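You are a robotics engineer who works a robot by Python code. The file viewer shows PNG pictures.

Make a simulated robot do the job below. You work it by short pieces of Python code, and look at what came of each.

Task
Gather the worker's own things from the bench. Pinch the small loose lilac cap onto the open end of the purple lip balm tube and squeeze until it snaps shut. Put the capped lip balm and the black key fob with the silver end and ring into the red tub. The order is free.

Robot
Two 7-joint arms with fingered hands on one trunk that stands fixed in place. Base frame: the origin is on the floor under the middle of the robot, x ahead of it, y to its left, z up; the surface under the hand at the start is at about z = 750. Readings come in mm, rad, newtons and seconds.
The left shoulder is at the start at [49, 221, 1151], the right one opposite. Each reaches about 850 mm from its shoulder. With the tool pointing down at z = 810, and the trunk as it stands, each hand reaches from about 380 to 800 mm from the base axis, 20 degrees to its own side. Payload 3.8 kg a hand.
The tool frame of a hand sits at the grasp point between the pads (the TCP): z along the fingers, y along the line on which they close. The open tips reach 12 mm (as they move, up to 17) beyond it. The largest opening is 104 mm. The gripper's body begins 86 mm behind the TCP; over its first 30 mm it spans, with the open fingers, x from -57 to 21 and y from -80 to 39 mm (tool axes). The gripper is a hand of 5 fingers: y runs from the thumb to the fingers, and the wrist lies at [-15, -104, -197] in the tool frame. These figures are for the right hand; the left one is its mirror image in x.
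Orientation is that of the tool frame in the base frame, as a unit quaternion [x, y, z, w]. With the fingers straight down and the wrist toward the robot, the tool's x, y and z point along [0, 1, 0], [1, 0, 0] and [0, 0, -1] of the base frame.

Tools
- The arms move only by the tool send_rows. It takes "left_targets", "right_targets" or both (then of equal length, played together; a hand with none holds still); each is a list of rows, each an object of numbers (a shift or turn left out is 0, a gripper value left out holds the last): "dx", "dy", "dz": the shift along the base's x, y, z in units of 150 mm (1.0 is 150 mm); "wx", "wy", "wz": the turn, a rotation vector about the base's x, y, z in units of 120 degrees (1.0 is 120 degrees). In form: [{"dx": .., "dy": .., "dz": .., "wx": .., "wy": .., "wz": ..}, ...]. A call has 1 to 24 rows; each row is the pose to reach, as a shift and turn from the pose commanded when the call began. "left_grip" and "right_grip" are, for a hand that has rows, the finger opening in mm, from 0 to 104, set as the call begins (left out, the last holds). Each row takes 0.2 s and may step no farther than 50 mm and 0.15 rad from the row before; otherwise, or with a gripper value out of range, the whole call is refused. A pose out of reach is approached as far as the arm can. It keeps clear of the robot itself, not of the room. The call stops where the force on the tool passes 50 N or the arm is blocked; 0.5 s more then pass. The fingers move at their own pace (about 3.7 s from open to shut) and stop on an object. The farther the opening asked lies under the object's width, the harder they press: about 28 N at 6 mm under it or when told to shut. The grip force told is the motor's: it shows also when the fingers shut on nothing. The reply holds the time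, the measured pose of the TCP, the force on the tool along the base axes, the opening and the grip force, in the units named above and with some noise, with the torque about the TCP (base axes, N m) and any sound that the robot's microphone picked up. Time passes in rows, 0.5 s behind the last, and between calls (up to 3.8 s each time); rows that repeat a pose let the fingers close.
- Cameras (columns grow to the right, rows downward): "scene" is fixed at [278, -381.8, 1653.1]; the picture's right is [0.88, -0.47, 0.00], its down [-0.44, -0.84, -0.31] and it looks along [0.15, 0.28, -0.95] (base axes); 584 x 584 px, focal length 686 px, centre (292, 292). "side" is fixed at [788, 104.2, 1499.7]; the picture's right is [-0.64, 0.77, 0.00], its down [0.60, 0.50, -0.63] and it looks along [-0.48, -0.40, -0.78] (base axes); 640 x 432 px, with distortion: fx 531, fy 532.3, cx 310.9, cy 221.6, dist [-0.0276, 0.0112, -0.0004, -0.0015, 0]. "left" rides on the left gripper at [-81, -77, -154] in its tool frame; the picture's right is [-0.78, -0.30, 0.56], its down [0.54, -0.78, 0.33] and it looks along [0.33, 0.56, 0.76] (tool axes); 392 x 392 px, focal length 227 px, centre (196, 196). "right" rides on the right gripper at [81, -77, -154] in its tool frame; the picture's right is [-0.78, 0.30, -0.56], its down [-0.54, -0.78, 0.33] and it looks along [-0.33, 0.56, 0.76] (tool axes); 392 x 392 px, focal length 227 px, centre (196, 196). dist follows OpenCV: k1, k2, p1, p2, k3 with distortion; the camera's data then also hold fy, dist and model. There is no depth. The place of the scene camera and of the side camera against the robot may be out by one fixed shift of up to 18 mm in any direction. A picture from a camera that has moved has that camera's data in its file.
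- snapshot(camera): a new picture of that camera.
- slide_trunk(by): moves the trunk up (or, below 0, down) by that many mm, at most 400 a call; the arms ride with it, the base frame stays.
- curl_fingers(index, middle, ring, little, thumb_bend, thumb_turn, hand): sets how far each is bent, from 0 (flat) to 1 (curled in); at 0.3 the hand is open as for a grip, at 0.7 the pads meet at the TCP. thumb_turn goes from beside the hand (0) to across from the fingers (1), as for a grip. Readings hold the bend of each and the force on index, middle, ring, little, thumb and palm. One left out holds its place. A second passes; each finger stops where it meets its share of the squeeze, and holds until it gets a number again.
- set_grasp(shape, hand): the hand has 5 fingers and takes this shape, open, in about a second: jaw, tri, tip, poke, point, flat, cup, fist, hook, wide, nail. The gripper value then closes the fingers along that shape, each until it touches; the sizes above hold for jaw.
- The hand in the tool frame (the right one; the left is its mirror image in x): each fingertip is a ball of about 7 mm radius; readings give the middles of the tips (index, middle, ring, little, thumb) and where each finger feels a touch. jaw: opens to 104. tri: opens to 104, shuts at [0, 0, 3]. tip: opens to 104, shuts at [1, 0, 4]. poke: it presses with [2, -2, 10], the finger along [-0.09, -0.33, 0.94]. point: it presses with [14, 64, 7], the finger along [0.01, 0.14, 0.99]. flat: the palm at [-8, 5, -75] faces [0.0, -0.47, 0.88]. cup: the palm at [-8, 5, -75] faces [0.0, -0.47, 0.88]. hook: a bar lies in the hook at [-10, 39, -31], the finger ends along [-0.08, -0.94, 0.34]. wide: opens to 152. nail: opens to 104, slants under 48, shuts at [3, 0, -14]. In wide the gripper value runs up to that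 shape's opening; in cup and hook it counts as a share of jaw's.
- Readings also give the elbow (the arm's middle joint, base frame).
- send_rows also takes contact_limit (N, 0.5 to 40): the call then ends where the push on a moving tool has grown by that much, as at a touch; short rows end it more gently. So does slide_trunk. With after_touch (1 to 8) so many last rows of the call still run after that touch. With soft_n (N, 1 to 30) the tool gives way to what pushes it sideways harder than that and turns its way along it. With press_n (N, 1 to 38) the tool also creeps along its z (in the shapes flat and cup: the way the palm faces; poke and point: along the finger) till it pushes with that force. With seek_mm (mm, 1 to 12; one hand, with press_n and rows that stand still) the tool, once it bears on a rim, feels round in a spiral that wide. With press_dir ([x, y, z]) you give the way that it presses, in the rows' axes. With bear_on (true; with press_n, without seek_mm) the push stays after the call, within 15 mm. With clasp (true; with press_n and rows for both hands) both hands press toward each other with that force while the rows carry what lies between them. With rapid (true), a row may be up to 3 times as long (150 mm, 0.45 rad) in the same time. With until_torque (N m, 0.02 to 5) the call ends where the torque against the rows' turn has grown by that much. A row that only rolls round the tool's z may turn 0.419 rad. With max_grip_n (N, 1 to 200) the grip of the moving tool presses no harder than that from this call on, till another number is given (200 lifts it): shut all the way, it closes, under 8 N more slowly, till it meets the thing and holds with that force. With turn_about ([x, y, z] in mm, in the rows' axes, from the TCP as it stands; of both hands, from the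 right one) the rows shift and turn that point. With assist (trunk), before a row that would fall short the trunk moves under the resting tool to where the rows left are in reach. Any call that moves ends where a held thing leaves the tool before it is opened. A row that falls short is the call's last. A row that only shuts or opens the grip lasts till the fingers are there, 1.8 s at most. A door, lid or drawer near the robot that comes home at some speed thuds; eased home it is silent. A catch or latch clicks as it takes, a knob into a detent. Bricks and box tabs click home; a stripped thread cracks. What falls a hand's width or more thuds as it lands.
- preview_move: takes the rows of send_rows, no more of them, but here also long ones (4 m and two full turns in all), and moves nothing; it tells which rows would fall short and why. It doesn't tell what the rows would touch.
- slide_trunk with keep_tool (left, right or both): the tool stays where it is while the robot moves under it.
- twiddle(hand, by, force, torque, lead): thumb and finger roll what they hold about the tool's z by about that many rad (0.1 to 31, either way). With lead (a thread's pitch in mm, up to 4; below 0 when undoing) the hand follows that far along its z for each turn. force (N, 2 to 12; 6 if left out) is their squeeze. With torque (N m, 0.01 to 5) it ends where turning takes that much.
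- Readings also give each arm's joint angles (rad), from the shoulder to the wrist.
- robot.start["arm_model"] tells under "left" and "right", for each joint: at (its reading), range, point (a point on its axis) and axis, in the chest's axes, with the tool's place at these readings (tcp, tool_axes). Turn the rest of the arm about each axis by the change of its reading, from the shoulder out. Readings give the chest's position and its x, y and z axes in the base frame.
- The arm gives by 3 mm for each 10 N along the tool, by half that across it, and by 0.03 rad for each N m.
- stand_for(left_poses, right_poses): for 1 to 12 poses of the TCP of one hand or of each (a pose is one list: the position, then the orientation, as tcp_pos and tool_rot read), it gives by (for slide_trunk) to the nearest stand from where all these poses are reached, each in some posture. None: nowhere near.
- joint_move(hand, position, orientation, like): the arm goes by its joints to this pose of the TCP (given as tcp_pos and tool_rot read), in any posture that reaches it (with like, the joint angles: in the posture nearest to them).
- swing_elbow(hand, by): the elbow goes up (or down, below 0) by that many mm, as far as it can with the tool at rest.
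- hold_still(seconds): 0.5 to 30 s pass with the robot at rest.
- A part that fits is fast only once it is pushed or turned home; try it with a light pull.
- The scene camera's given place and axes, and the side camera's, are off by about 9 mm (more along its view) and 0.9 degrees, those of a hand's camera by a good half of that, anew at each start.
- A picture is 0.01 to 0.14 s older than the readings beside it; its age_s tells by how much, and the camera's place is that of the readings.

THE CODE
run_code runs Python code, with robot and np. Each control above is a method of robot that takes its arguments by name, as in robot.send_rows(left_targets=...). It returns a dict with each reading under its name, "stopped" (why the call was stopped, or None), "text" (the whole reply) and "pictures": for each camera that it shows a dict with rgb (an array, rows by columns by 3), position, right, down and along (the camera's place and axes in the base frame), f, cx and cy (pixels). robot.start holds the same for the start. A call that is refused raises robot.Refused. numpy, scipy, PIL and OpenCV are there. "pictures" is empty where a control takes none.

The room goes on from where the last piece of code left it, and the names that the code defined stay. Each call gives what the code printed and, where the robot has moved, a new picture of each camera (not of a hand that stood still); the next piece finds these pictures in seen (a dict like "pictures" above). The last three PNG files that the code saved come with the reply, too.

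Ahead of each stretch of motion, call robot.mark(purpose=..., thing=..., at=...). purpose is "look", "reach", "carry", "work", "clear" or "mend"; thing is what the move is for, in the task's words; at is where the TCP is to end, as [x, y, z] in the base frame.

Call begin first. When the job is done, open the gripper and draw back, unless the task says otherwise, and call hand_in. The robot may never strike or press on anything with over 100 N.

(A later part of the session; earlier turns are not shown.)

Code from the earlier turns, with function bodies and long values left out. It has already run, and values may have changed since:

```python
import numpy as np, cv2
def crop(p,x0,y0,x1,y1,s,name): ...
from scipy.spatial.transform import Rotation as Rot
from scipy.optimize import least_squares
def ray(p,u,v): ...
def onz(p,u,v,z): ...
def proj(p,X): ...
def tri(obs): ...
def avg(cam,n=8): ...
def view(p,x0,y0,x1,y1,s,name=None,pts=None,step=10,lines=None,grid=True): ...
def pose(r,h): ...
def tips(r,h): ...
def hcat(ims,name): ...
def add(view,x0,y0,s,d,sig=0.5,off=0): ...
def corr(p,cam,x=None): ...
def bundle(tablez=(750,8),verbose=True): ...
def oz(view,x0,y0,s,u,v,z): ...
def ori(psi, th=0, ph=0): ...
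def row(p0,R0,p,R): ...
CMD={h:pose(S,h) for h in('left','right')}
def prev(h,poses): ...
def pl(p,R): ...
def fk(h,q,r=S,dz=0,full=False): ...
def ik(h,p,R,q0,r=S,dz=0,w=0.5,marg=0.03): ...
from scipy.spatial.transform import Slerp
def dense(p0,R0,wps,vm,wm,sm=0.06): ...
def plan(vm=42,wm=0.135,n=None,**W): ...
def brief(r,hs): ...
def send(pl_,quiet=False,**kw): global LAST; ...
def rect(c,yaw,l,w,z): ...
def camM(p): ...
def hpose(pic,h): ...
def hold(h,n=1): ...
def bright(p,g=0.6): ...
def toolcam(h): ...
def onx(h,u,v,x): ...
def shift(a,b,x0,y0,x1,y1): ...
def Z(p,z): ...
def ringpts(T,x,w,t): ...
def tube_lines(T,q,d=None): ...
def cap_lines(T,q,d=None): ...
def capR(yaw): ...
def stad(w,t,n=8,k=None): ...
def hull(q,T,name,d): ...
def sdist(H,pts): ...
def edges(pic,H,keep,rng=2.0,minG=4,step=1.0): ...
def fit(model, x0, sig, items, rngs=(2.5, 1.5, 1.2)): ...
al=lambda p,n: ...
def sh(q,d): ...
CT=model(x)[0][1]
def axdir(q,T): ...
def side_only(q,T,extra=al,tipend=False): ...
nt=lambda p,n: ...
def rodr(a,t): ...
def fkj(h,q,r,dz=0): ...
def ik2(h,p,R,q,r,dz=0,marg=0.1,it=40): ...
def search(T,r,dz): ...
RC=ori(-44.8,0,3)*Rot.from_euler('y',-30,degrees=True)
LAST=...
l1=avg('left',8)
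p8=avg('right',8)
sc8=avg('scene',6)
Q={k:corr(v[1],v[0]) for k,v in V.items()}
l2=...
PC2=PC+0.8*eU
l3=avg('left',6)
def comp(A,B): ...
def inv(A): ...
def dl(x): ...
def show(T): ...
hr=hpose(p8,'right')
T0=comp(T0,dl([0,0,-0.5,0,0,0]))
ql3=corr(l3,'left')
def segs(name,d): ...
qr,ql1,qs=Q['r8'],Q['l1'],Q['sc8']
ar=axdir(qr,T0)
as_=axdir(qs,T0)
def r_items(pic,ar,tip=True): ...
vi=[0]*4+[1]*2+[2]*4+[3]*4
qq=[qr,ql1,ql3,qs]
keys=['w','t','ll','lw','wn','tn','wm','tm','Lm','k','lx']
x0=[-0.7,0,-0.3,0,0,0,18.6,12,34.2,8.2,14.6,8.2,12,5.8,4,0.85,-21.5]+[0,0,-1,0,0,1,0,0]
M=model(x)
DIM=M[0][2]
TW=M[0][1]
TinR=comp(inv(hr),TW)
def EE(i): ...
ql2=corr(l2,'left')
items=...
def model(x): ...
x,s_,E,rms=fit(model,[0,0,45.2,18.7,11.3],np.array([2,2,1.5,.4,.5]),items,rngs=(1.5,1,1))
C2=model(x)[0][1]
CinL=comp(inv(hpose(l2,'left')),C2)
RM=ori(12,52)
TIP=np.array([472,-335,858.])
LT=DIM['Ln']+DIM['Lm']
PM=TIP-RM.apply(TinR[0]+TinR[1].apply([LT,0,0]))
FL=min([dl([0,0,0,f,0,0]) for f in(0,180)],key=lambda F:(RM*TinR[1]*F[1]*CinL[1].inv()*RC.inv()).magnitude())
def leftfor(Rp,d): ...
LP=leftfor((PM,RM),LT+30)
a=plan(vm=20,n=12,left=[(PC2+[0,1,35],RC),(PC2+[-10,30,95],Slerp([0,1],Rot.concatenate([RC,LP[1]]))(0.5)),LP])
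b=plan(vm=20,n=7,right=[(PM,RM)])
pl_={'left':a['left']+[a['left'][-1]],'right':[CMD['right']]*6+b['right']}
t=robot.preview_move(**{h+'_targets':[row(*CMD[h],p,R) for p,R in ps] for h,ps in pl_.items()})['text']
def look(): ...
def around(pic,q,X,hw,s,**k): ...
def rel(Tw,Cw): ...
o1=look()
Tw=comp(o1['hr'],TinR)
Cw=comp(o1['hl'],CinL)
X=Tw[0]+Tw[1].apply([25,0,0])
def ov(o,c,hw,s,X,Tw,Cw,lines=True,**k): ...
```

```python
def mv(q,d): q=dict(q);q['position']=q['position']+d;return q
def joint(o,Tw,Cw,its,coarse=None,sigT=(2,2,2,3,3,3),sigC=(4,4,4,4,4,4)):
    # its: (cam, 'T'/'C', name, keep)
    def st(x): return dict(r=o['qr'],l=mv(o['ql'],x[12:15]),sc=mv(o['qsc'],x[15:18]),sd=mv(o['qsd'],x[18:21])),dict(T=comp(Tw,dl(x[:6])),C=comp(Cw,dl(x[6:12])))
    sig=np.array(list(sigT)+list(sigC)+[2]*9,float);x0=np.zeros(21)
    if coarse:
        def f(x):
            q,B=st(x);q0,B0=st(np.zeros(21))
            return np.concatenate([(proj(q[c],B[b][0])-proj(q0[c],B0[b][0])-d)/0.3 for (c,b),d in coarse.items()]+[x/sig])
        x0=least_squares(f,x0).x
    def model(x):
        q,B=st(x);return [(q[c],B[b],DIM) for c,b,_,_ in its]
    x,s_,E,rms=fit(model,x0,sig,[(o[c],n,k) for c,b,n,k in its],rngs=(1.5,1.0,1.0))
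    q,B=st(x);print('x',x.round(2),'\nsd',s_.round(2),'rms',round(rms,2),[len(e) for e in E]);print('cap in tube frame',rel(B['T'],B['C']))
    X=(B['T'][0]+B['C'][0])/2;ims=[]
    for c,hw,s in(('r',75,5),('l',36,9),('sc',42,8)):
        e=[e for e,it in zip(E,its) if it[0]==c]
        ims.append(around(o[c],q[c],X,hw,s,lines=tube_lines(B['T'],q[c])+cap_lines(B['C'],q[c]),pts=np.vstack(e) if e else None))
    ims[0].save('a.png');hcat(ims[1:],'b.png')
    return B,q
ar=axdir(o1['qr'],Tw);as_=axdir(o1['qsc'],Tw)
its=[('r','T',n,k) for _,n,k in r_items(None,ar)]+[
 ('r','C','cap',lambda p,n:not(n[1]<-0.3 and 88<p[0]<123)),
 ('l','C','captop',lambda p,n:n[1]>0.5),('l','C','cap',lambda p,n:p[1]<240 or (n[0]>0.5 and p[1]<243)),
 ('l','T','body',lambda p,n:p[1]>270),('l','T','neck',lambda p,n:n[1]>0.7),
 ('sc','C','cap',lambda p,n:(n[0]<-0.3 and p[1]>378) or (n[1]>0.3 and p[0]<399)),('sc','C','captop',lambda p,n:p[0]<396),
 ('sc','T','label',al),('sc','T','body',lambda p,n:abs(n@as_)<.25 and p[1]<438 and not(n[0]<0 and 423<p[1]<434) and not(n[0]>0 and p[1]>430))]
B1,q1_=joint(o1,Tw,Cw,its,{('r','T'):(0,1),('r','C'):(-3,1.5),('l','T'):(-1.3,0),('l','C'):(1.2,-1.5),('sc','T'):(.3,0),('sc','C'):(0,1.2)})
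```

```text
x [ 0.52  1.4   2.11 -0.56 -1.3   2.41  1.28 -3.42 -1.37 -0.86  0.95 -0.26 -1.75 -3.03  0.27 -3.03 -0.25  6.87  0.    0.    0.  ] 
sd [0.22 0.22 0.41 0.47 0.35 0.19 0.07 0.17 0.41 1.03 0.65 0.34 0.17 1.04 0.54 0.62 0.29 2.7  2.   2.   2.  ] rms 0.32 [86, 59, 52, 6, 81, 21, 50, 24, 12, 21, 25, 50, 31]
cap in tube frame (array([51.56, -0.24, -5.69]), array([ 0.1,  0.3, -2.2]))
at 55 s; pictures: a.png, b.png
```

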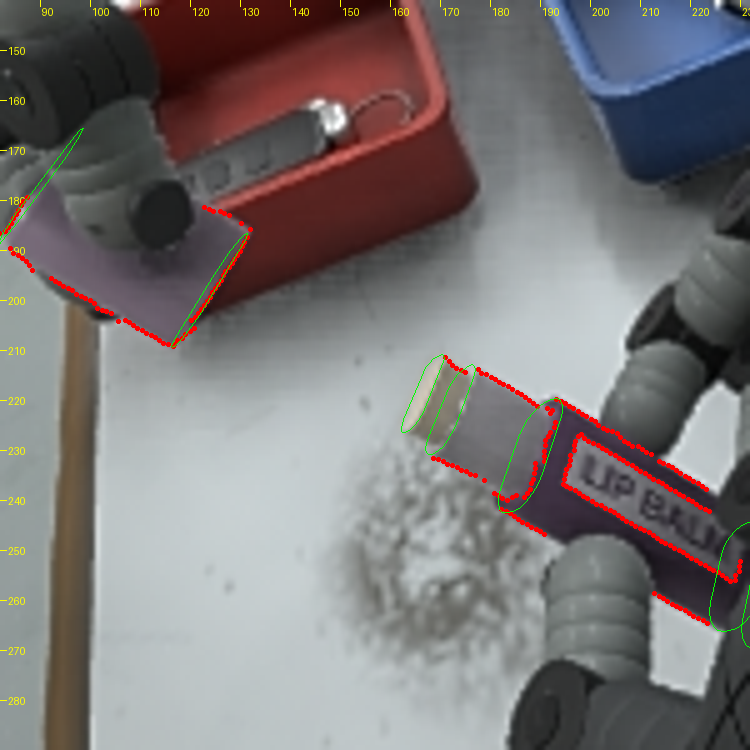

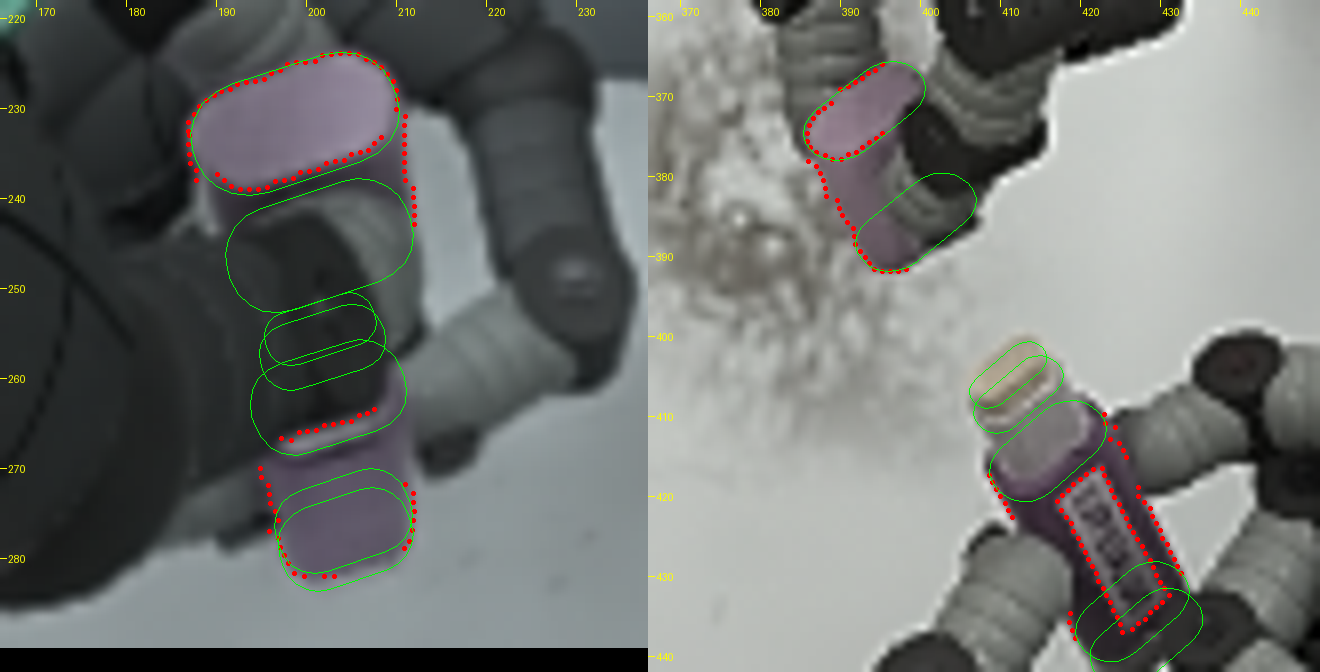

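```python
def aim(B,d,y=0,z=0,rot=True):
    Ct=comp(comp(B['T'],dl([d,y,z,0,0,0])),FL)
    if not rot: Ct=(Ct[0],B['C'][1])
    return comp(comp(Ct,inv(B['C'])),CMD['left'])
g=aim(B1,LT+4,0,-0.4); print(show(g),g[0]-CMD['left'][0])
robot.mark(purpose='carry',thing='lilac cap',at=[float(v) for v in g[0]])
r=send(plan(vm=8,left=[g]))
o2=look()
TinR1=comp(inv(o1['hr']),B1['T']); CinL1=comp(inv(o1['hl']),B1['C'])
Tw=comp(o2['hr'],TinR1); Cw=comp(o2['hl'],CinL1); print('rel by cam poses',rel(Tw,Cw))
Cw=comp(comp(Tw,dl([LT+4,0,-.4,0,0,0])),FL)
X=Tw[0]+Tw[1].apply([15,0,0])
ov(o2,'r',55,10,X,Tw,Cw).save('a.png')
hcat([ov(o2,'l',36,9,X,Tw,Cw),ov(o2,'l',36,9,X,Tw,Cw,False)],'b.png')
hcat([ov(o2,'sc',35,10,X,Tw,Cw),ov(o2,'sc',35,10,X,Tw,Cw,False)],'c.png')
```

```text
(array([ 470.92, -325.54,  879.05]), array([135.2,  -1.9, -27.6])) [  4.02498746 -20.96101216 -18.90268809]
t 56.7 stopped: None
  left pos [470.1, -326.9, 878.4] cmd [ 470.9 -325.5  879. ] rot err deg [-0.1  0.2  0.2] F [0.0, 0.0, 0.0] T [-0.01, 0.02, 0.01] w 8.3 gf 7.6 ff [7.8, 0.0, 0.1, 0.1, 7.8, 0.1]
    tips [[-1.5, 10.2, 3.4], [9.5, -2.5, -58.6], [25.2, -3.2, -65.0], [36.7, -5.3, -69.4], [0.4, -12.2, 2.7]] q [1.651, -0.087, -1.297, 1.157, 2.335, -0.677, -0.803] elbow [392.2, 165.8, 898.2]
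  > left_touch: [[-1.0, 4.8, 4.7], -, -, -, [-1.2, -6.8, 2.6]]
  > right_touch: [[3.5, 8.3, -13.5], -, -, -, [1.8, -9.4, -13.1]]
  > left joints allow a turn about the tool's z of: [0.524, -1.222]
rel by cam poses (array([22.13,  1.53,  1.5 ]), array([-0.1, -0.2, -0.1]))
at 57 s; pictures: scene, left, side, a.png, b.png, c.png
```

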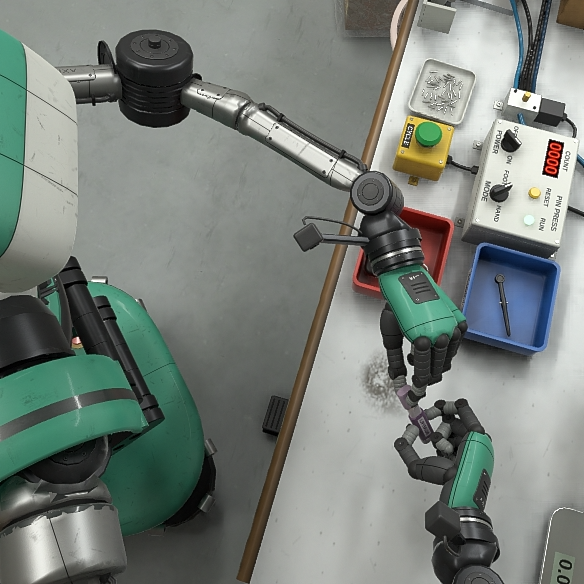

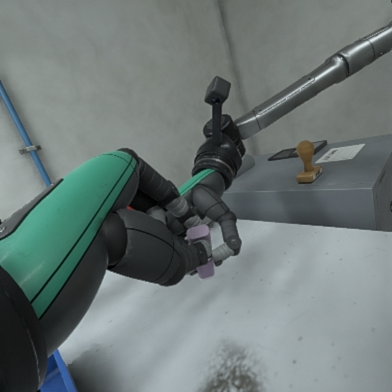

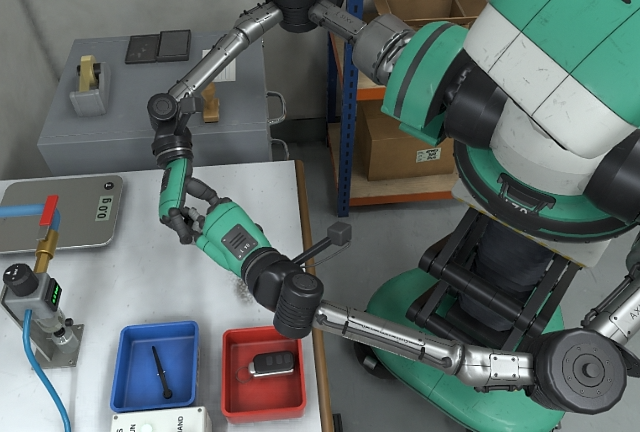

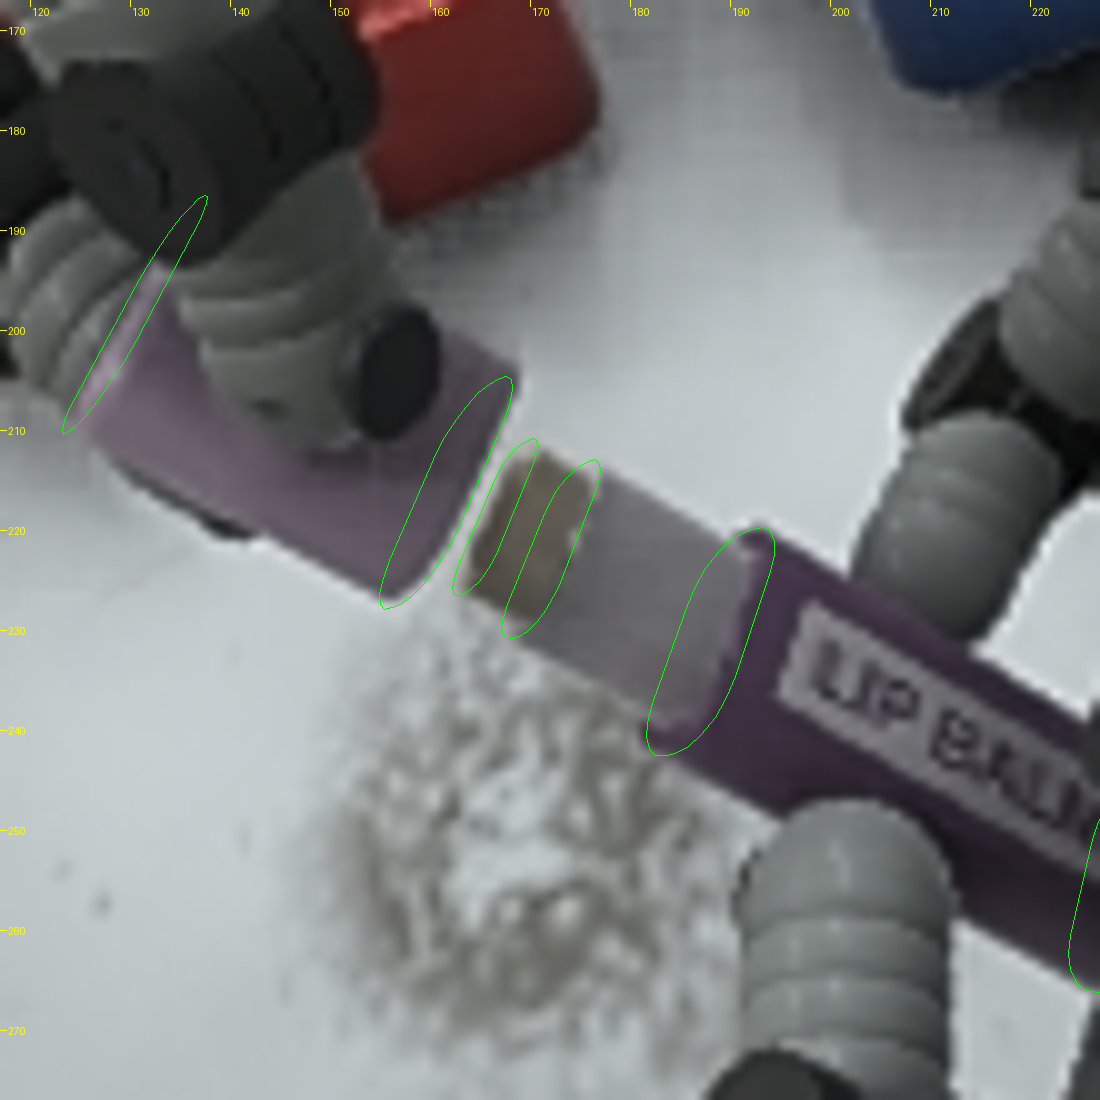

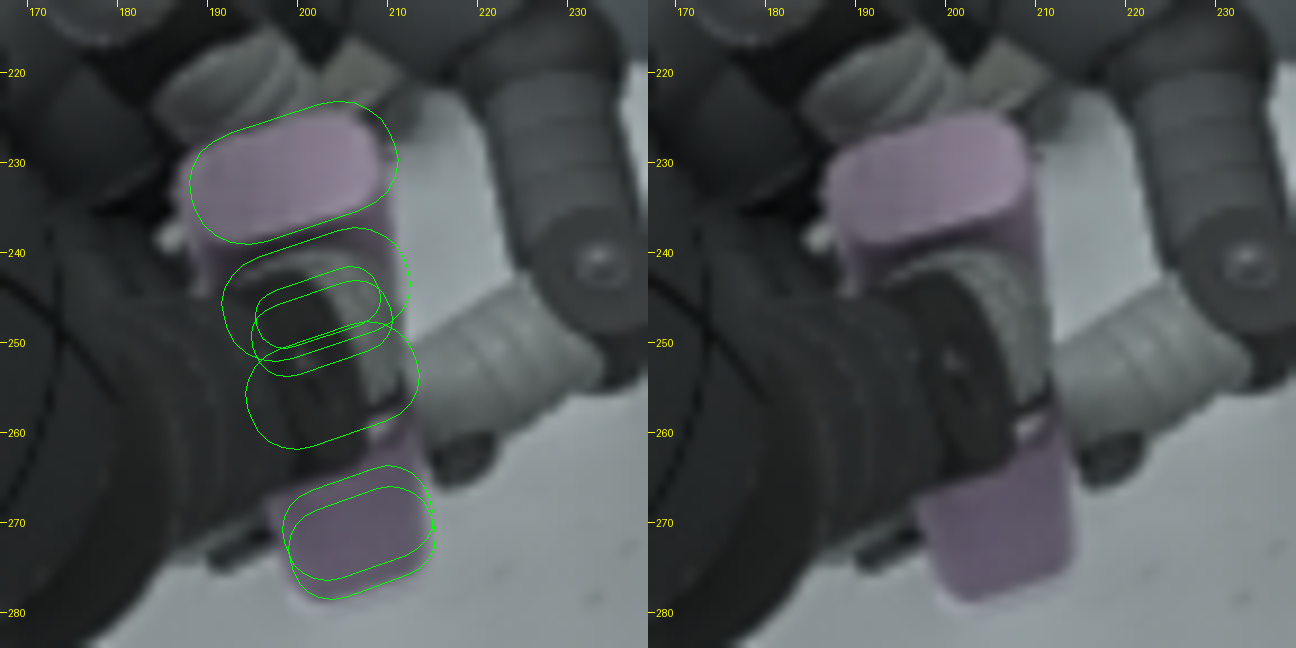

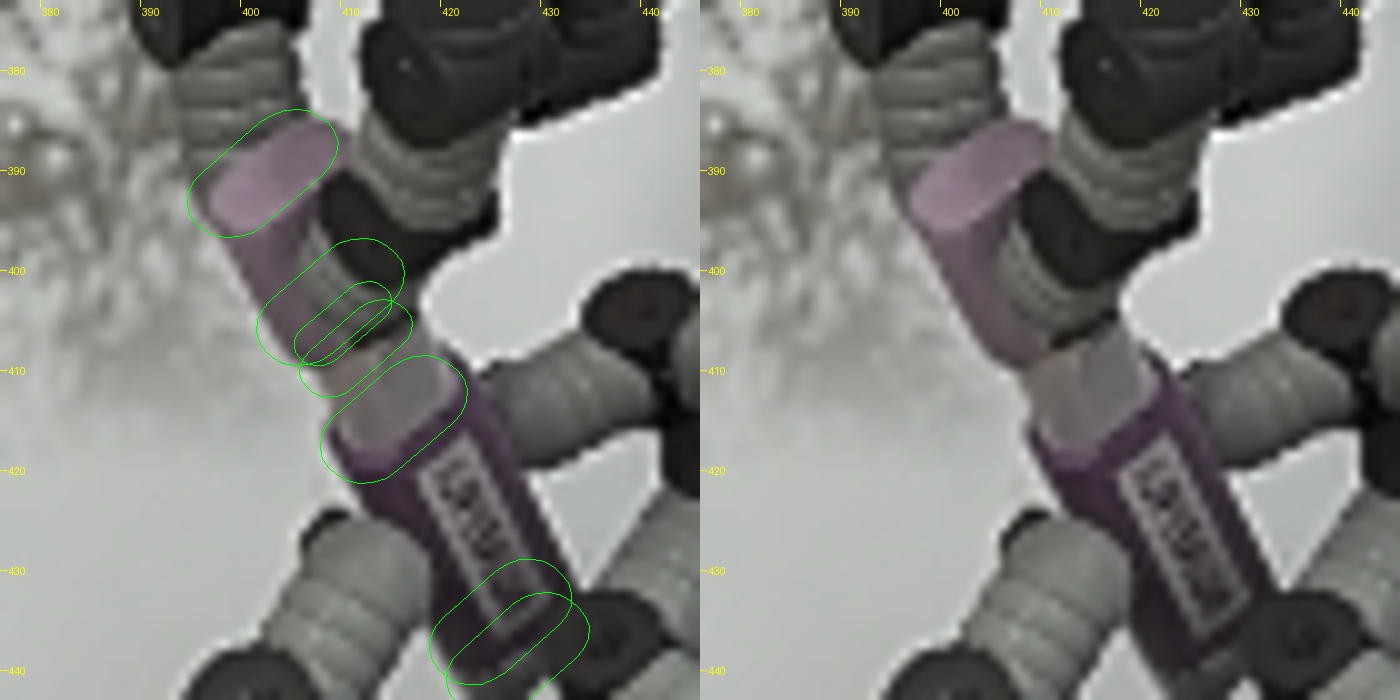

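```python
its=[('r','T',n,k) for _,n,k in r_items(None,ar)]+[
 ('r','C','cap',lambda p,n:(n[1]>0.3 and p[0]>142) or (p[0]>162) or (n[0]<-0.5 and p[1]>196)),
 ('l','C','captop',lambda p,n:n[1]>0.5),('l','C','cap',lambda p,n:(p[1]<236 and not(207<p[0] and p[1]<230)) or (n[0]>0.5 and 230<p[1]<243)),
 ('l','T','full',lambda p,n:p[1]>268),
 ('sc','C','cap',lambda p,n:(n[0]<-0.3 and 396<p[1]<408)),('sc','C','captop',lambda p,n:p[0]<405),
 ('sc','T','label',al),('sc','T','body',lambda p,n:abs(n@as_)<.25 and p[1]<438 and not(n[0]<0 and 423<p[1]<434) and not(n[0]>0 and p[1]>430))]
B2,q2_=joint(o2,Tw,Cw,its,{('r','T'):(0,0),('r','C'):(.5,-.8),('l','T'):(-1,0),('l','C'):(-1,.5),('sc','T'):(.3,-.5),('sc','C'):(1,0)})
print(show(comp(comp(inv(o2['hr']),B2['T']),FL)))
```

```text
x [-1.24 -1.19 -2.41 -1.05  2.3  -0.9  -0.08  0.45 -0.51 -3.36 -2.31  0.93 -0.93  2.4   0.93 -3.45  0.41 10.89  0.    0.    0.  ] 
sd [0.27 0.22 0.46 0.42 0.42 0.2  0.14 0.26 0.6  1.05 0.88 0.44 0.23 1.07 0.67 0.77 0.26 3.26 2.   2.   2.  ] rms 0.26 [86, 57, 56, 7, 64, 21, 42, 32, 13, 18, 52, 32]
cap in tube frame (array([24.42,  1.07,  3.52]), array([-2.3, -0. , -0.1]))
(array([ 17.98,  -0.48, -10.25]), array([-3. , -1.7, -0.7]))
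at 57 s; pictures: a.png, b.png
```

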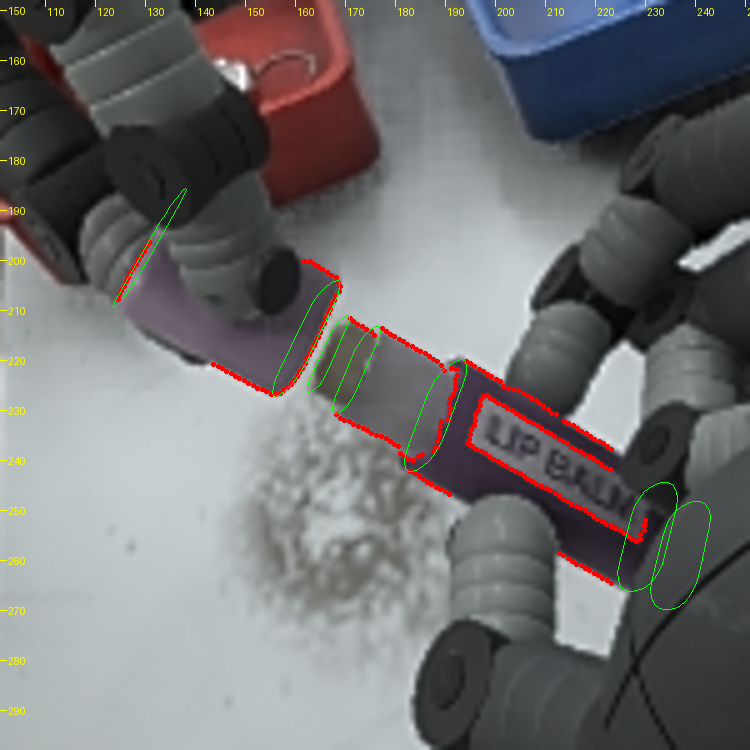

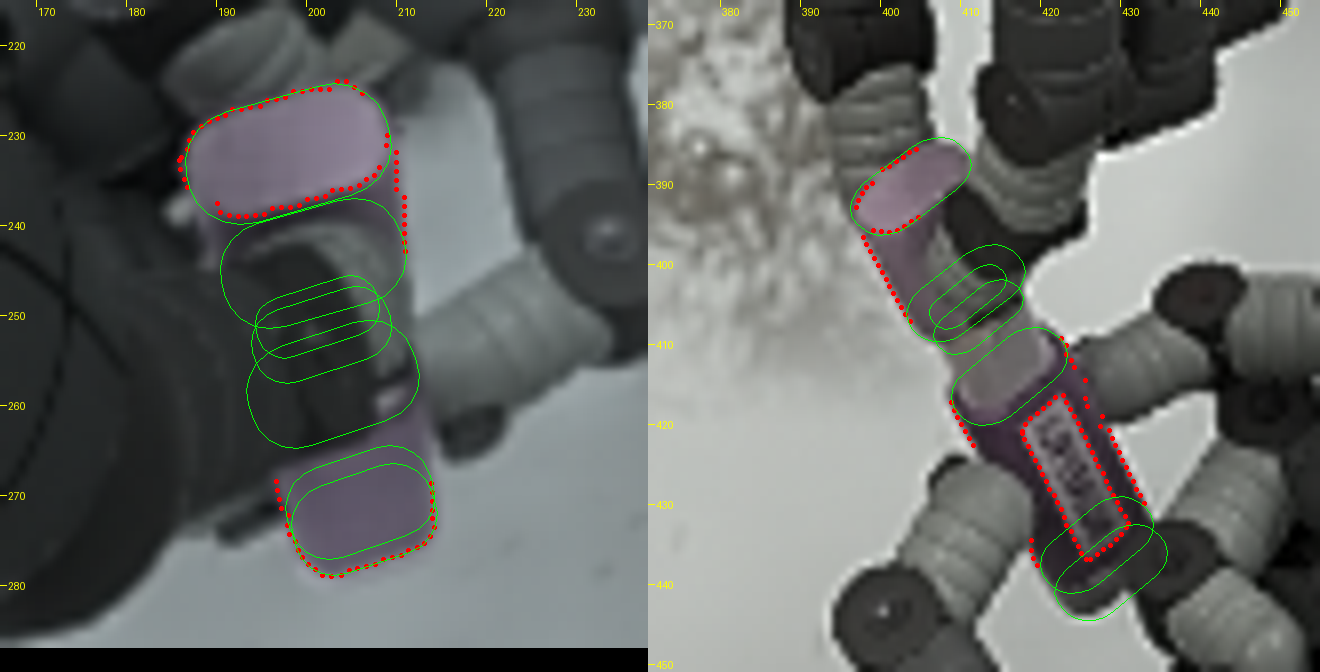

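```python
def fit(model,x0,sig,items,rngs=(1.5,1.0,1.0),start=None):
    x0=np.array(x0,float);x=x0.copy() if start is None else np.array(start,float)
    for rg in rngs:
        E=[edges(it[0],hull(m[0],m[1],it[1],m[2]),it[2],rg) for it,m in zip(items,model(x))]
        f=lambda x:np.concatenate([sdist(hull(m[0],m[1],it[1],m[2]),e)/0.4 for it,m,e in zip(items,model(x),E)])
        for _ in range(4):
            r0=f(x);J=np.stack([(f(x+0.01*sig*e)-r0)/0.01 for e in np.eye(len(x))],1);w=0.35/np.sqrt(1+r0**2)
            H=J.T@(J*w[:,None])+np.eye(len(x));x=x-sig*np.linalg.solve(H,J.T@(w*r0)+(x-x0)/sig)
    fit.cov=np.linalg.inv(H)*np.outer(sig,sig)
    return x,np.sqrt(np.diag(fit.cov)),E,float(np.sqrt(np.mean(r0**2))*0.4)
scT=[('sc','T','label',al),('sc','T','body',lambda p,n:abs(n@as_)<.25 and p[1]<438 and not(n[0]<0 and 423<p[1]<434) and not(n[0]>0 and p[1]>430))]
its1=[('r','T',n,k) for _,n,k in r_items(None,ar)]+[
 ('r','C','cap',lambda p,n:not(n[1]<-0.3 and 88<p[0]<123)),
 ('l','C','captop',lambda p,n:n[1]>0.5),('l','C','cap',lambda p,n:p[1]<238 or (n[0]>0.5 and p[1]<243)),
 ('l','T','body',lambda p,n:p[1]>270),('l','T','neck',lambda p,n:n[1]>0.7),
 ('sc','C','cap',lambda p,n:(n[0]<-0.3 and p[1]>378) or (n[1]>0.3 and p[0]<399)),('sc','C','captop',lambda p,n:p[0]<396)]+scT
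its2=[('r','T',n,k) for _,n,k in r_items(None,ar)]+[
 ('r','C','cap',lambda p,n:(n[1]>0.3 and p[0]>142) or (p[0]>162) or (n[0]<-0.5 and p[1]>196)),
 ('l','C','captop',lambda p,n:n[1]>0.5),('l','C','cap',lambda p,n:(p[1]<236 and not(207<p[0] and p[1]<230)) or (n[0]>0.5 and 230<p[1]<243)),
 ('l','T','body',lambda p,n:p[1]>268),('l','T','neck',lambda p,n:n[1]>0.3 and p[0]>207.5),
 ('sc','C','cap',lambda p,n:(n[0]<-0.3 and 396<p[1]<408)),('sc','C','captop',lambda p,n:p[0]<405)]+scT
def xf(q,D):
    q=dict(q);q['position']=D[0]+D[1].apply(q['position'])
    for k in('right','down','along'): q[k]=D[1].apply(q[k])
    return q
Tb=comp(o2['hr'],TinR); CinL0=comp(CinL,dl([0,-1,-1,0,0,0]))
def state(x,k,o):
    hl=comp(o['hl'],dl(x[15+6*k:21+6*k]));D=comp(hl,inv(o['hl']))
    return dict(r=o['qr'],l=xf(o['ql'],D),sc=mv(o['qsc'],x[12:15])),dict(T=comp(Tb,dl(x[:6])),C=comp(comp(hl,CinL0),dl(x[6:12]+(x[27:33] if k else 0))))
def model(x):
    out=[]
    for k,(o,its) in enumerate([(o1,its1),(o2,its2)]):
        q,B=state(x,k,o);out+=[(q[c],B[b],DIM) for c,b,_,_ in its]
    return out
sig=np.array([1,1,.7,2,1.5,2]+[1.5,1.5,1.5,3,1.5,3]+[2]*3+[2,2,2,.3,.3,.3]*2+[.3,.5,.3,1.5,.5,.5])
# start from the image positions found so far
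def f0(x):
    r=[]
    for k,(o,Bk,qk) in enumerate([(o1,B1,q1_),(o2,B2,q2_)]):
        q,B=state(x,k,o)
        for c in('r','sc'):
            for b in'TC': r.append(proj(q[c],B[b][0])-proj(qk[c],Bk[b][0]))
        at=lambda T,d:T[0]+T[1].apply([d,0,0])
        r.append(proj(q['l'],at(B['C'],25))-proj(qk['l'],at(Bk['C'],25)))
        r.append(proj(q['l'],at(B['T'],-43))-proj(qk['l'],at(Bk['T'],-50.3 if k else -44)))
    return np.concatenate([np.concatenate(r)/0.2,x/sig])
xs=least_squares(f0,np.zeros(33)).x
items=[(o1[c],n,k) for c,b,n,k in its1]+[(o2[c],n,k) for c,b,n,k in its2]
x,s_,E,rms=fit(model,np.zeros(33),sig,items,start=xs,rngs=(1.2,1.0,1.0))
print(x.round(2),'\n',s_.round(2),rms)
for k,o in enumerate([o1,o2]):
    q,B=state(x,k,o);print(rel(B['T'],B['C']))
sm=np.array([np.concatenate(rel(*state(y,1,o2)[1].values())) for y in np.random.multivariate_normal(x,fit.cov,100)]);print('sd',sm.std(0).round(2))
ims=[]
for k,(o,its,Ek) in enumerate([(o1,its1,E[:len(its1)]),(o2,its2,E[len(its1):])]):
    q,B=state(x,k,o);ims.append(view(o['l'],180,218,222,288,13,lines=tube_lines(B['T'],q['l'])[:3]+[proj(q['l'],ringpts(B['T'],0,DIM['wn'],DIM['tn']))]+cap_lines(B['C'],q['l']),pts=np.vstack([e for e,it in zip(Ek,its) if it[0]=='l'])))
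hcat(ims,'a.png'); q2_,B2=state(x,1,o2)
```

```text
[-0.4   0.49 -0.08 -1.15 -0.04  1.81  1.22 -0.51  0.78 -2.38  0.27  0.36 -1.55  0.53  2.06 -1.57  1.02  1.   -0.14  0.32  0.1  -1.27  0.16 -0.91 -0.1  -0.08  0.07  0.01
  0.58  0.02 -0.97 -0.24  0.07] 
 [0.16 0.16 0.3  0.52 0.29 0.17 0.69 0.19 0.48 1.18 0.69 0.4  0.4  0.22 1.68 0.36 0.47 0.64 0.23 0.13 0.27 0.41 0.46 0.66 0.24 0.18 0.28 0.27 0.19 0.21 1.22 0.41 0.4 ] 0.32596914581046627
(array([52.81,  1.43, -2.59]), array([-0.8, -0.1, -1.9]))
(array([24.43,  0.8 ,  3.13]), array([-2. , -0.4, -0.3]))
sd [0.17 0.27 0.53 1.41 0.76 0.47]
at 57 s; pictures: a.png
```

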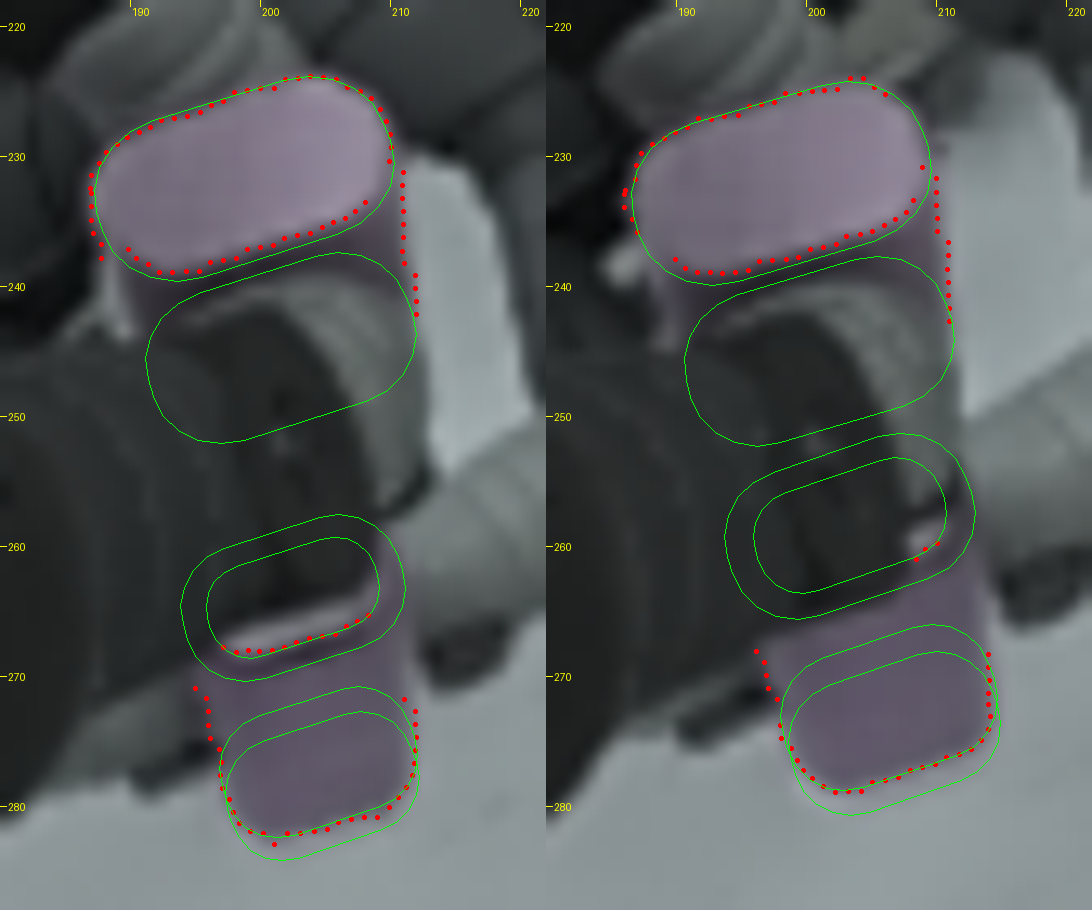

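```python
XF=x.copy(); TW2=B2['T']; CinL2=comp(CinL0,dl(x[6:12]+x[27:33]*0.6))
B2m=dict(T=B2['T'],C=comp(B2['C'],dl([0,0,0,0.7,0,0])))
g=aim(B2m,LT+1.5); print(g[0]-CMD['left'][0])
r=send(plan(n=3,left=[g]))
def single(o,Cg,its,free=1.0):
    hl0=comp(Cg,inv(CinL2)); hl0=(hl0[0],o['hl'][1]*dl(XF[21:27])[1])
    def st(x):
        hl=comp(hl0,dl(x[12:18]));D=comp(hl,inv(o['hl']))
        return dict(r=o2['qr'],l=xf(o['ql'],D),sc=mv(o['qsc'],XF[12:15]+x[18:21])),dict(T=comp(TW2,dl(x[:6])),C=comp(comp(hl,CinL2),dl(x[6:12])))
    def model(x):
        q,B=st(x);return [(q[c],B[b],DIM) for c,b,_,_ in its]
    sig=np.r_[free*np.array([.2,.2,.2,.4,.3,.3]+[.3,.5,.3,1,.5,.5]),[1,1,1,.2,.2,.2],[.3*free]*3]
    x,s_,E,rms=fit(model,np.zeros(21),sig,[(o[c],n,k) for c,b,n,k in its],rngs=(1.4,1.0,1.0))
    q,B=st(x);print(x.round(2),round(rms,2));print('cap in tube frame',rel(B['T'],B['C']))
    pe=lambda c:np.vstack([e for e,it in zip(E,its) if it[0]==c])
    L=lambda c:tube_lines(B['T'],q[c])[:3]+cap_lines(B['C'],q[c])
    hcat([view(o['r'],120,185,235,272,8,lines=L('r'),pts=pe('r')),view(o['l'],180,218,222,288,10,lines=L('l'),pts=pe('l'))],'a.png')
    return B
o3=look()
its3=[('r','T',n,k) for _,n,k in r_items(None,ar,False)]+[
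 ('r','C','cap',lambda p,n:(n[1]>0.3 and 146<p[0]<160) or (p[0]>165 and p[1]<210) or (n[0]<-0.5 and p[1]>199)),
 ('l','C','captop',lambda p,n:n[1]>0.5),('l','C','cap',lambda p,n:(p[1]<236 and not(207<p[0] and p[1]<230)) or (n[0]>0.5 and 230<p[1]<243)),
 ('l','T','body',lambda p,n:p[1]>268),
 ('sc','C','cap',lambda p,n:(n[0]<-0.3 and 396<p[1]<408)),('sc','C','captop',lambda p,n:p[0]<404)]+scT
B3=single(o3,comp(comp(TW2,dl([LT+1.5,0,0,0,0,0])),FL),its3)
```

```text
[ 0.84712568  0.57435956 -4.79387054]
t 57.8 stopped: None
  left pos [472.2, -325.7, 873.0] cmd [ 471.8 -325.   874.3] rot err deg [0.1 0.  0.2] F [-0.5, -0.3, -0.5] T [0.01, 0.01, -0.01] w 9.1 gf 8.0 ff [7.5, 0.0, 0.0, 0.0, 7.5, 0.0]
    tips [[-1.5, 10.2, 3.4], [9.5, -2.5, -58.6], [25.2, -3.2, -65.0], [36.7, -5.3, -69.4], [-0.9, -12.1, 0.7]] q [1.682, -0.059, -1.368, 1.182, 2.442, -0.611, -0.85] elbow [396.3, 175.9, 908.7]
  > left_touch: [[-2.4, 4.2, 3.3], -, -, -, [-1.6, -6.9, 3.4]]
  > right_touch: [[2.9, 9.0, -13.9], -, -, -, [3.0, -10.5, -12.9]]
  > left joints allow a turn about the tool's z of: [0.698, -1.222]
[ 0.27 -0.78  0.26  0.03 -0.55 -1.44  0.07 -0.05 -0.05 -0.27  0.28  0.19  0.41 -0.42 -0.32 -0.04  0.19  0.03 -0.01 -0.12  0.01] 0.3
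cap in tube frame (array([20.72,  0.66, -0.89]), array([-0.3,  0.1,  1.8]))
at 58 s; pictures: scene, left, side, a.png
```

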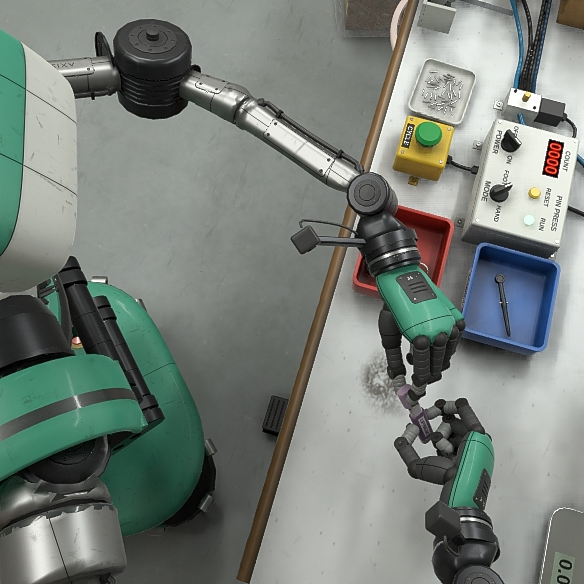

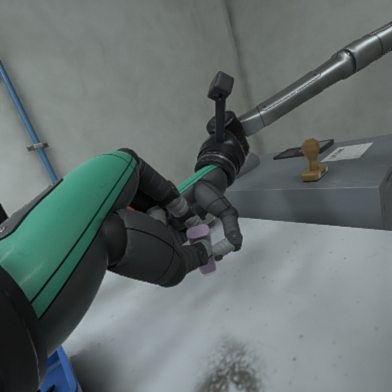

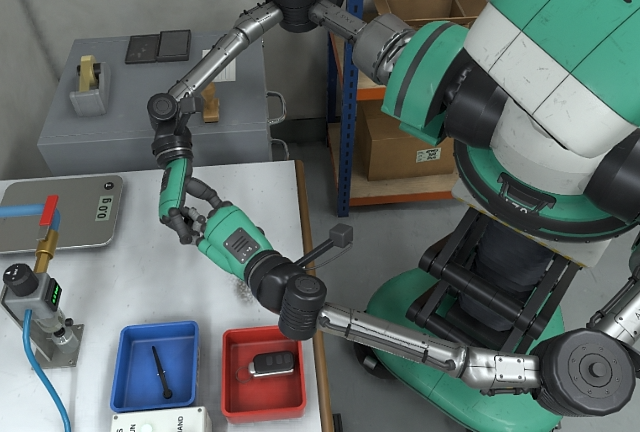

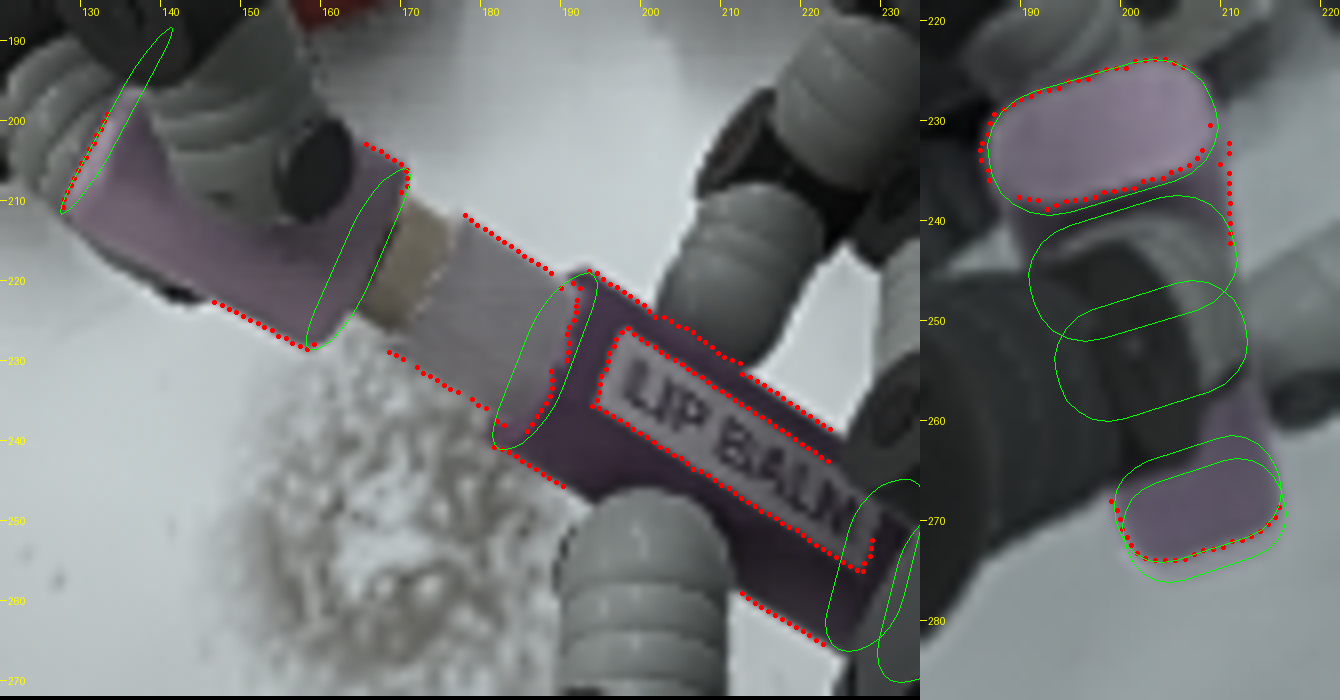

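```python
Tm=comp(B3['T'],dl([0,0.15,0,0,0,0.5]))
Bm=dict(T=Tm,C=B3['C'])
rows=[aim(Bm,d,0,-0.1,rot=False) for d in(20.2,18.5,16.5,14.5,12,9.5,7,4.5,2,0)]
robot.mark(purpose='work',thing='lilac cap',at=[float(v) for v in rows[-1][0]])
r=send({'left':rows},contact_limit=2.2); print(r['right_contact_force'],r['right_fingertips'],r['right_finger forces'])
o4=look()
hcat([view(bright(o4['r'],.8),120,185,235,272,8),view(bright(o4['l'],.8),180,218,222,288,10)],'a.png')
print('travel',Tm[1].inv().apply(np.array(r['left_tcp_pos'])-o3['rd']['left_tcp_pos']))
```

```text
t 59.6 stopped: stopped in row 7 (left hand): the force on the tool changed by as much as was asked; the commanded pose now lies on the row's line, as far along as the tool got
  left pos [471.7, -331.7, 867.4] cmd [ 471.7 -331.7  867.4] rot err deg [0. 0. 0.] F [-0.5, 1.7, 1.0] T [0.02, 0.02, -0.01] w 9.2 gf 8.1 ff [7.8, 0.0, 0.0, 0.0, 7.8, 0.1]
    tips [[-1.5, 10.2, 3.4], [9.5, -2.5, -58.6], [25.2, -3.2, -65.0], [36.7, -5.3, -69.4], [-0.9, -12.1, 0.7]] q [1.669, -0.084, -1.361, 1.148, 2.433, -0.62, -0.866] elbow [391.9, 165.1, 902.9]
  > left_touch: [[-2.4, 4.6, 3.3], -, -, -, [-1.5, -7.1, 2.7]]
  > right_touch: [[2.6, 9.3, -13.2], -, -, -, [3.1, -10.1, -14.3]]
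  > left joints allow a turn about the tool's z of: [0.524, -1.222]
  > stopped in row 7 (left hand): the force on the tool changed by as much as was asked; the commanded pose now lies on the row's line, as far along as the tool got
[-0.2, -0.8, -1.1] [[2.6, 13.0, -14.0], [-8.7, -3.0, -56.6], [-24.4, -5.4, -63.6], [-37.2, -5.7, -69.5], [2.8, -16.0, -15.1]] [5.6, 0.1, 0.1, 0.1, 5.0, 0.0]
travel [-7.96737632  1.68484775  1.13675094]
at 60 s; pictures: scene, left, side, a.png
```

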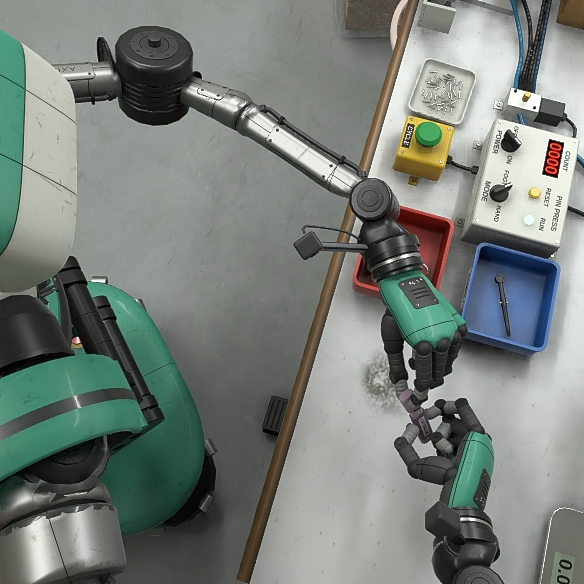

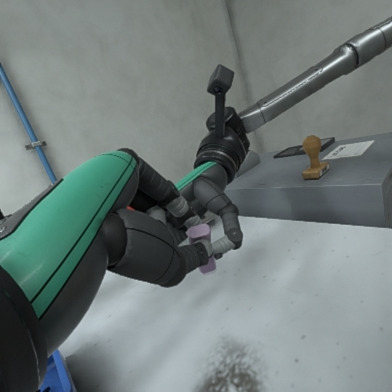

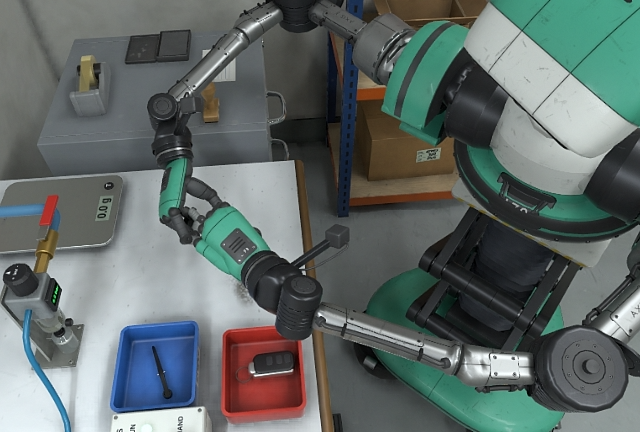

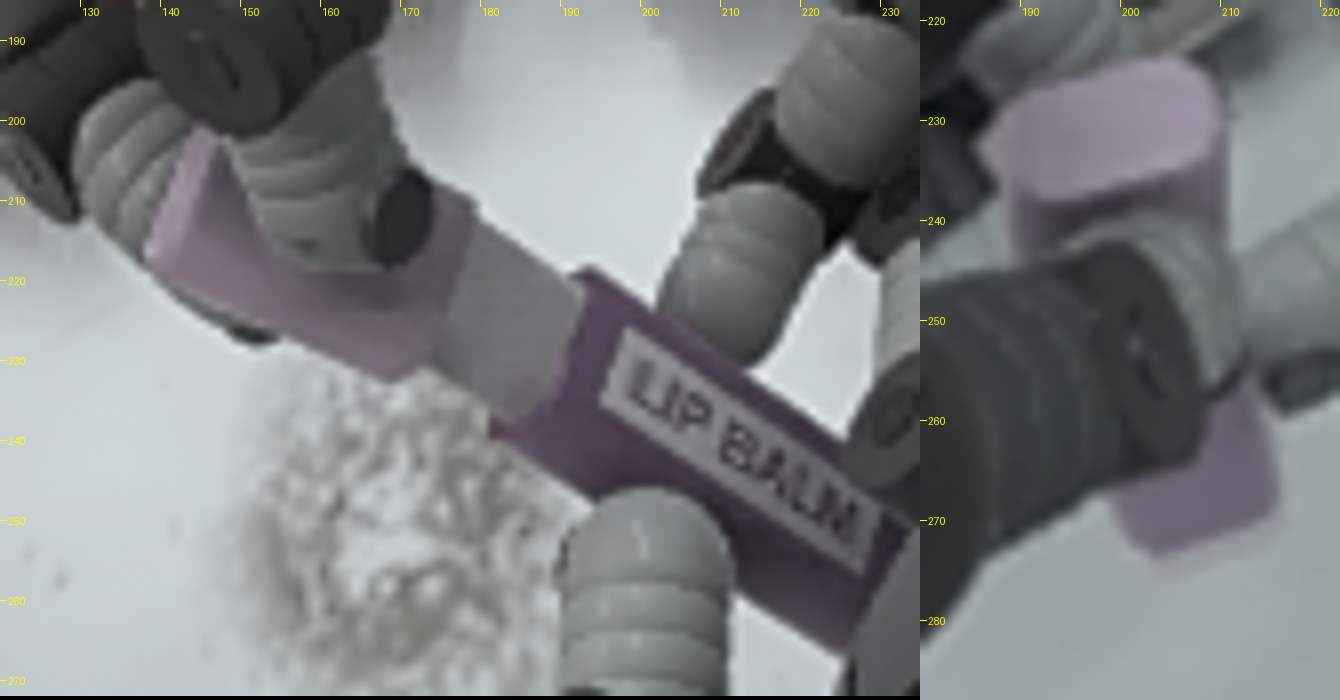

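```python
its4=[('r','T','label',lambda p,n:p[0]<224 or p[1]>252),('r','T','body',lambda p,n:abs(n@ar)<.25 and p[0]<224 and not(n[1]>0 and 191<p[0]<212)),('r','T','neck',lambda p,n:(abs(n@ar)<.25 and (p[0]>181 if n[1]<0 else p[0]>175)) or n@ar<-.3),
 ('r','C','cap',lambda p,n:(n[1]>0.3 and 156<p[0]<172) or (p[0]>175 and p[1]<211) or (n[0]<-0.5 and p[1]>203) or (n[0]>.6 and 215<p[1]<229)),
 ('l','C','captop',lambda p,n:n[1]>0.5),('l','C','cap',lambda p,n:(p[1]<230 and 191<p[0]<208) or (n[0]>0.5 and 230<p[1]<242)),
 ('l','T','body',lambda p,n:p[1]>268 or (n[0]>.7 and p[1]>260)),
 ('sc','C','captop',lambda p,n:p[0]<406)]+scT
TW2_old=TW2; TW2=comp(B3['T'],dl([0,-.5,0,0,0,-1.5]))
B4=single(o4,comp(comp(B3['T'],dl([12.7,0,0,0,0,0])),FL),its4,free=4)
print(show(comp(inv(B3['T']),B4['T'])),show(comp(comp(inv(B3['T']),B4['C']),FL)))
hcat([view(bright(o4['r'],.8),155,198,205,248,16),view(o4['sc'],392,385,437,435,16)],'b.png')
print(B4['T'][1].inv().apply(LAST['left_contact_force']),B4['T'][1].inv().apply(LAST['right_contact_force']))
```

```text
[-0.18 -0.22 -0.05  0.4  -0.77 -0.11  0.21  0.59  0.01  0.94  0.7  -3.52 -1.35 -0.24  0.24 -0.03  0.01  0.01  0.2   0.11  0.19] 0.25
cap in tube frame (array([13.44,  1.21, -0.22]), array([0.4, 0.6, 6.9]))
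(array([-0.19, -0.71, -0.05]), array([ 0.4, -0.8, -1.6])) (array([13.28,  0.12, -0.09]), array([ 0.7, -0.2,  5.3]))
[ 1.86190094  0.23622178 -0.78582706] [-1.33601256  0.31715844 -0.06694005]
at 60 s; pictures: a.png, b.png
```

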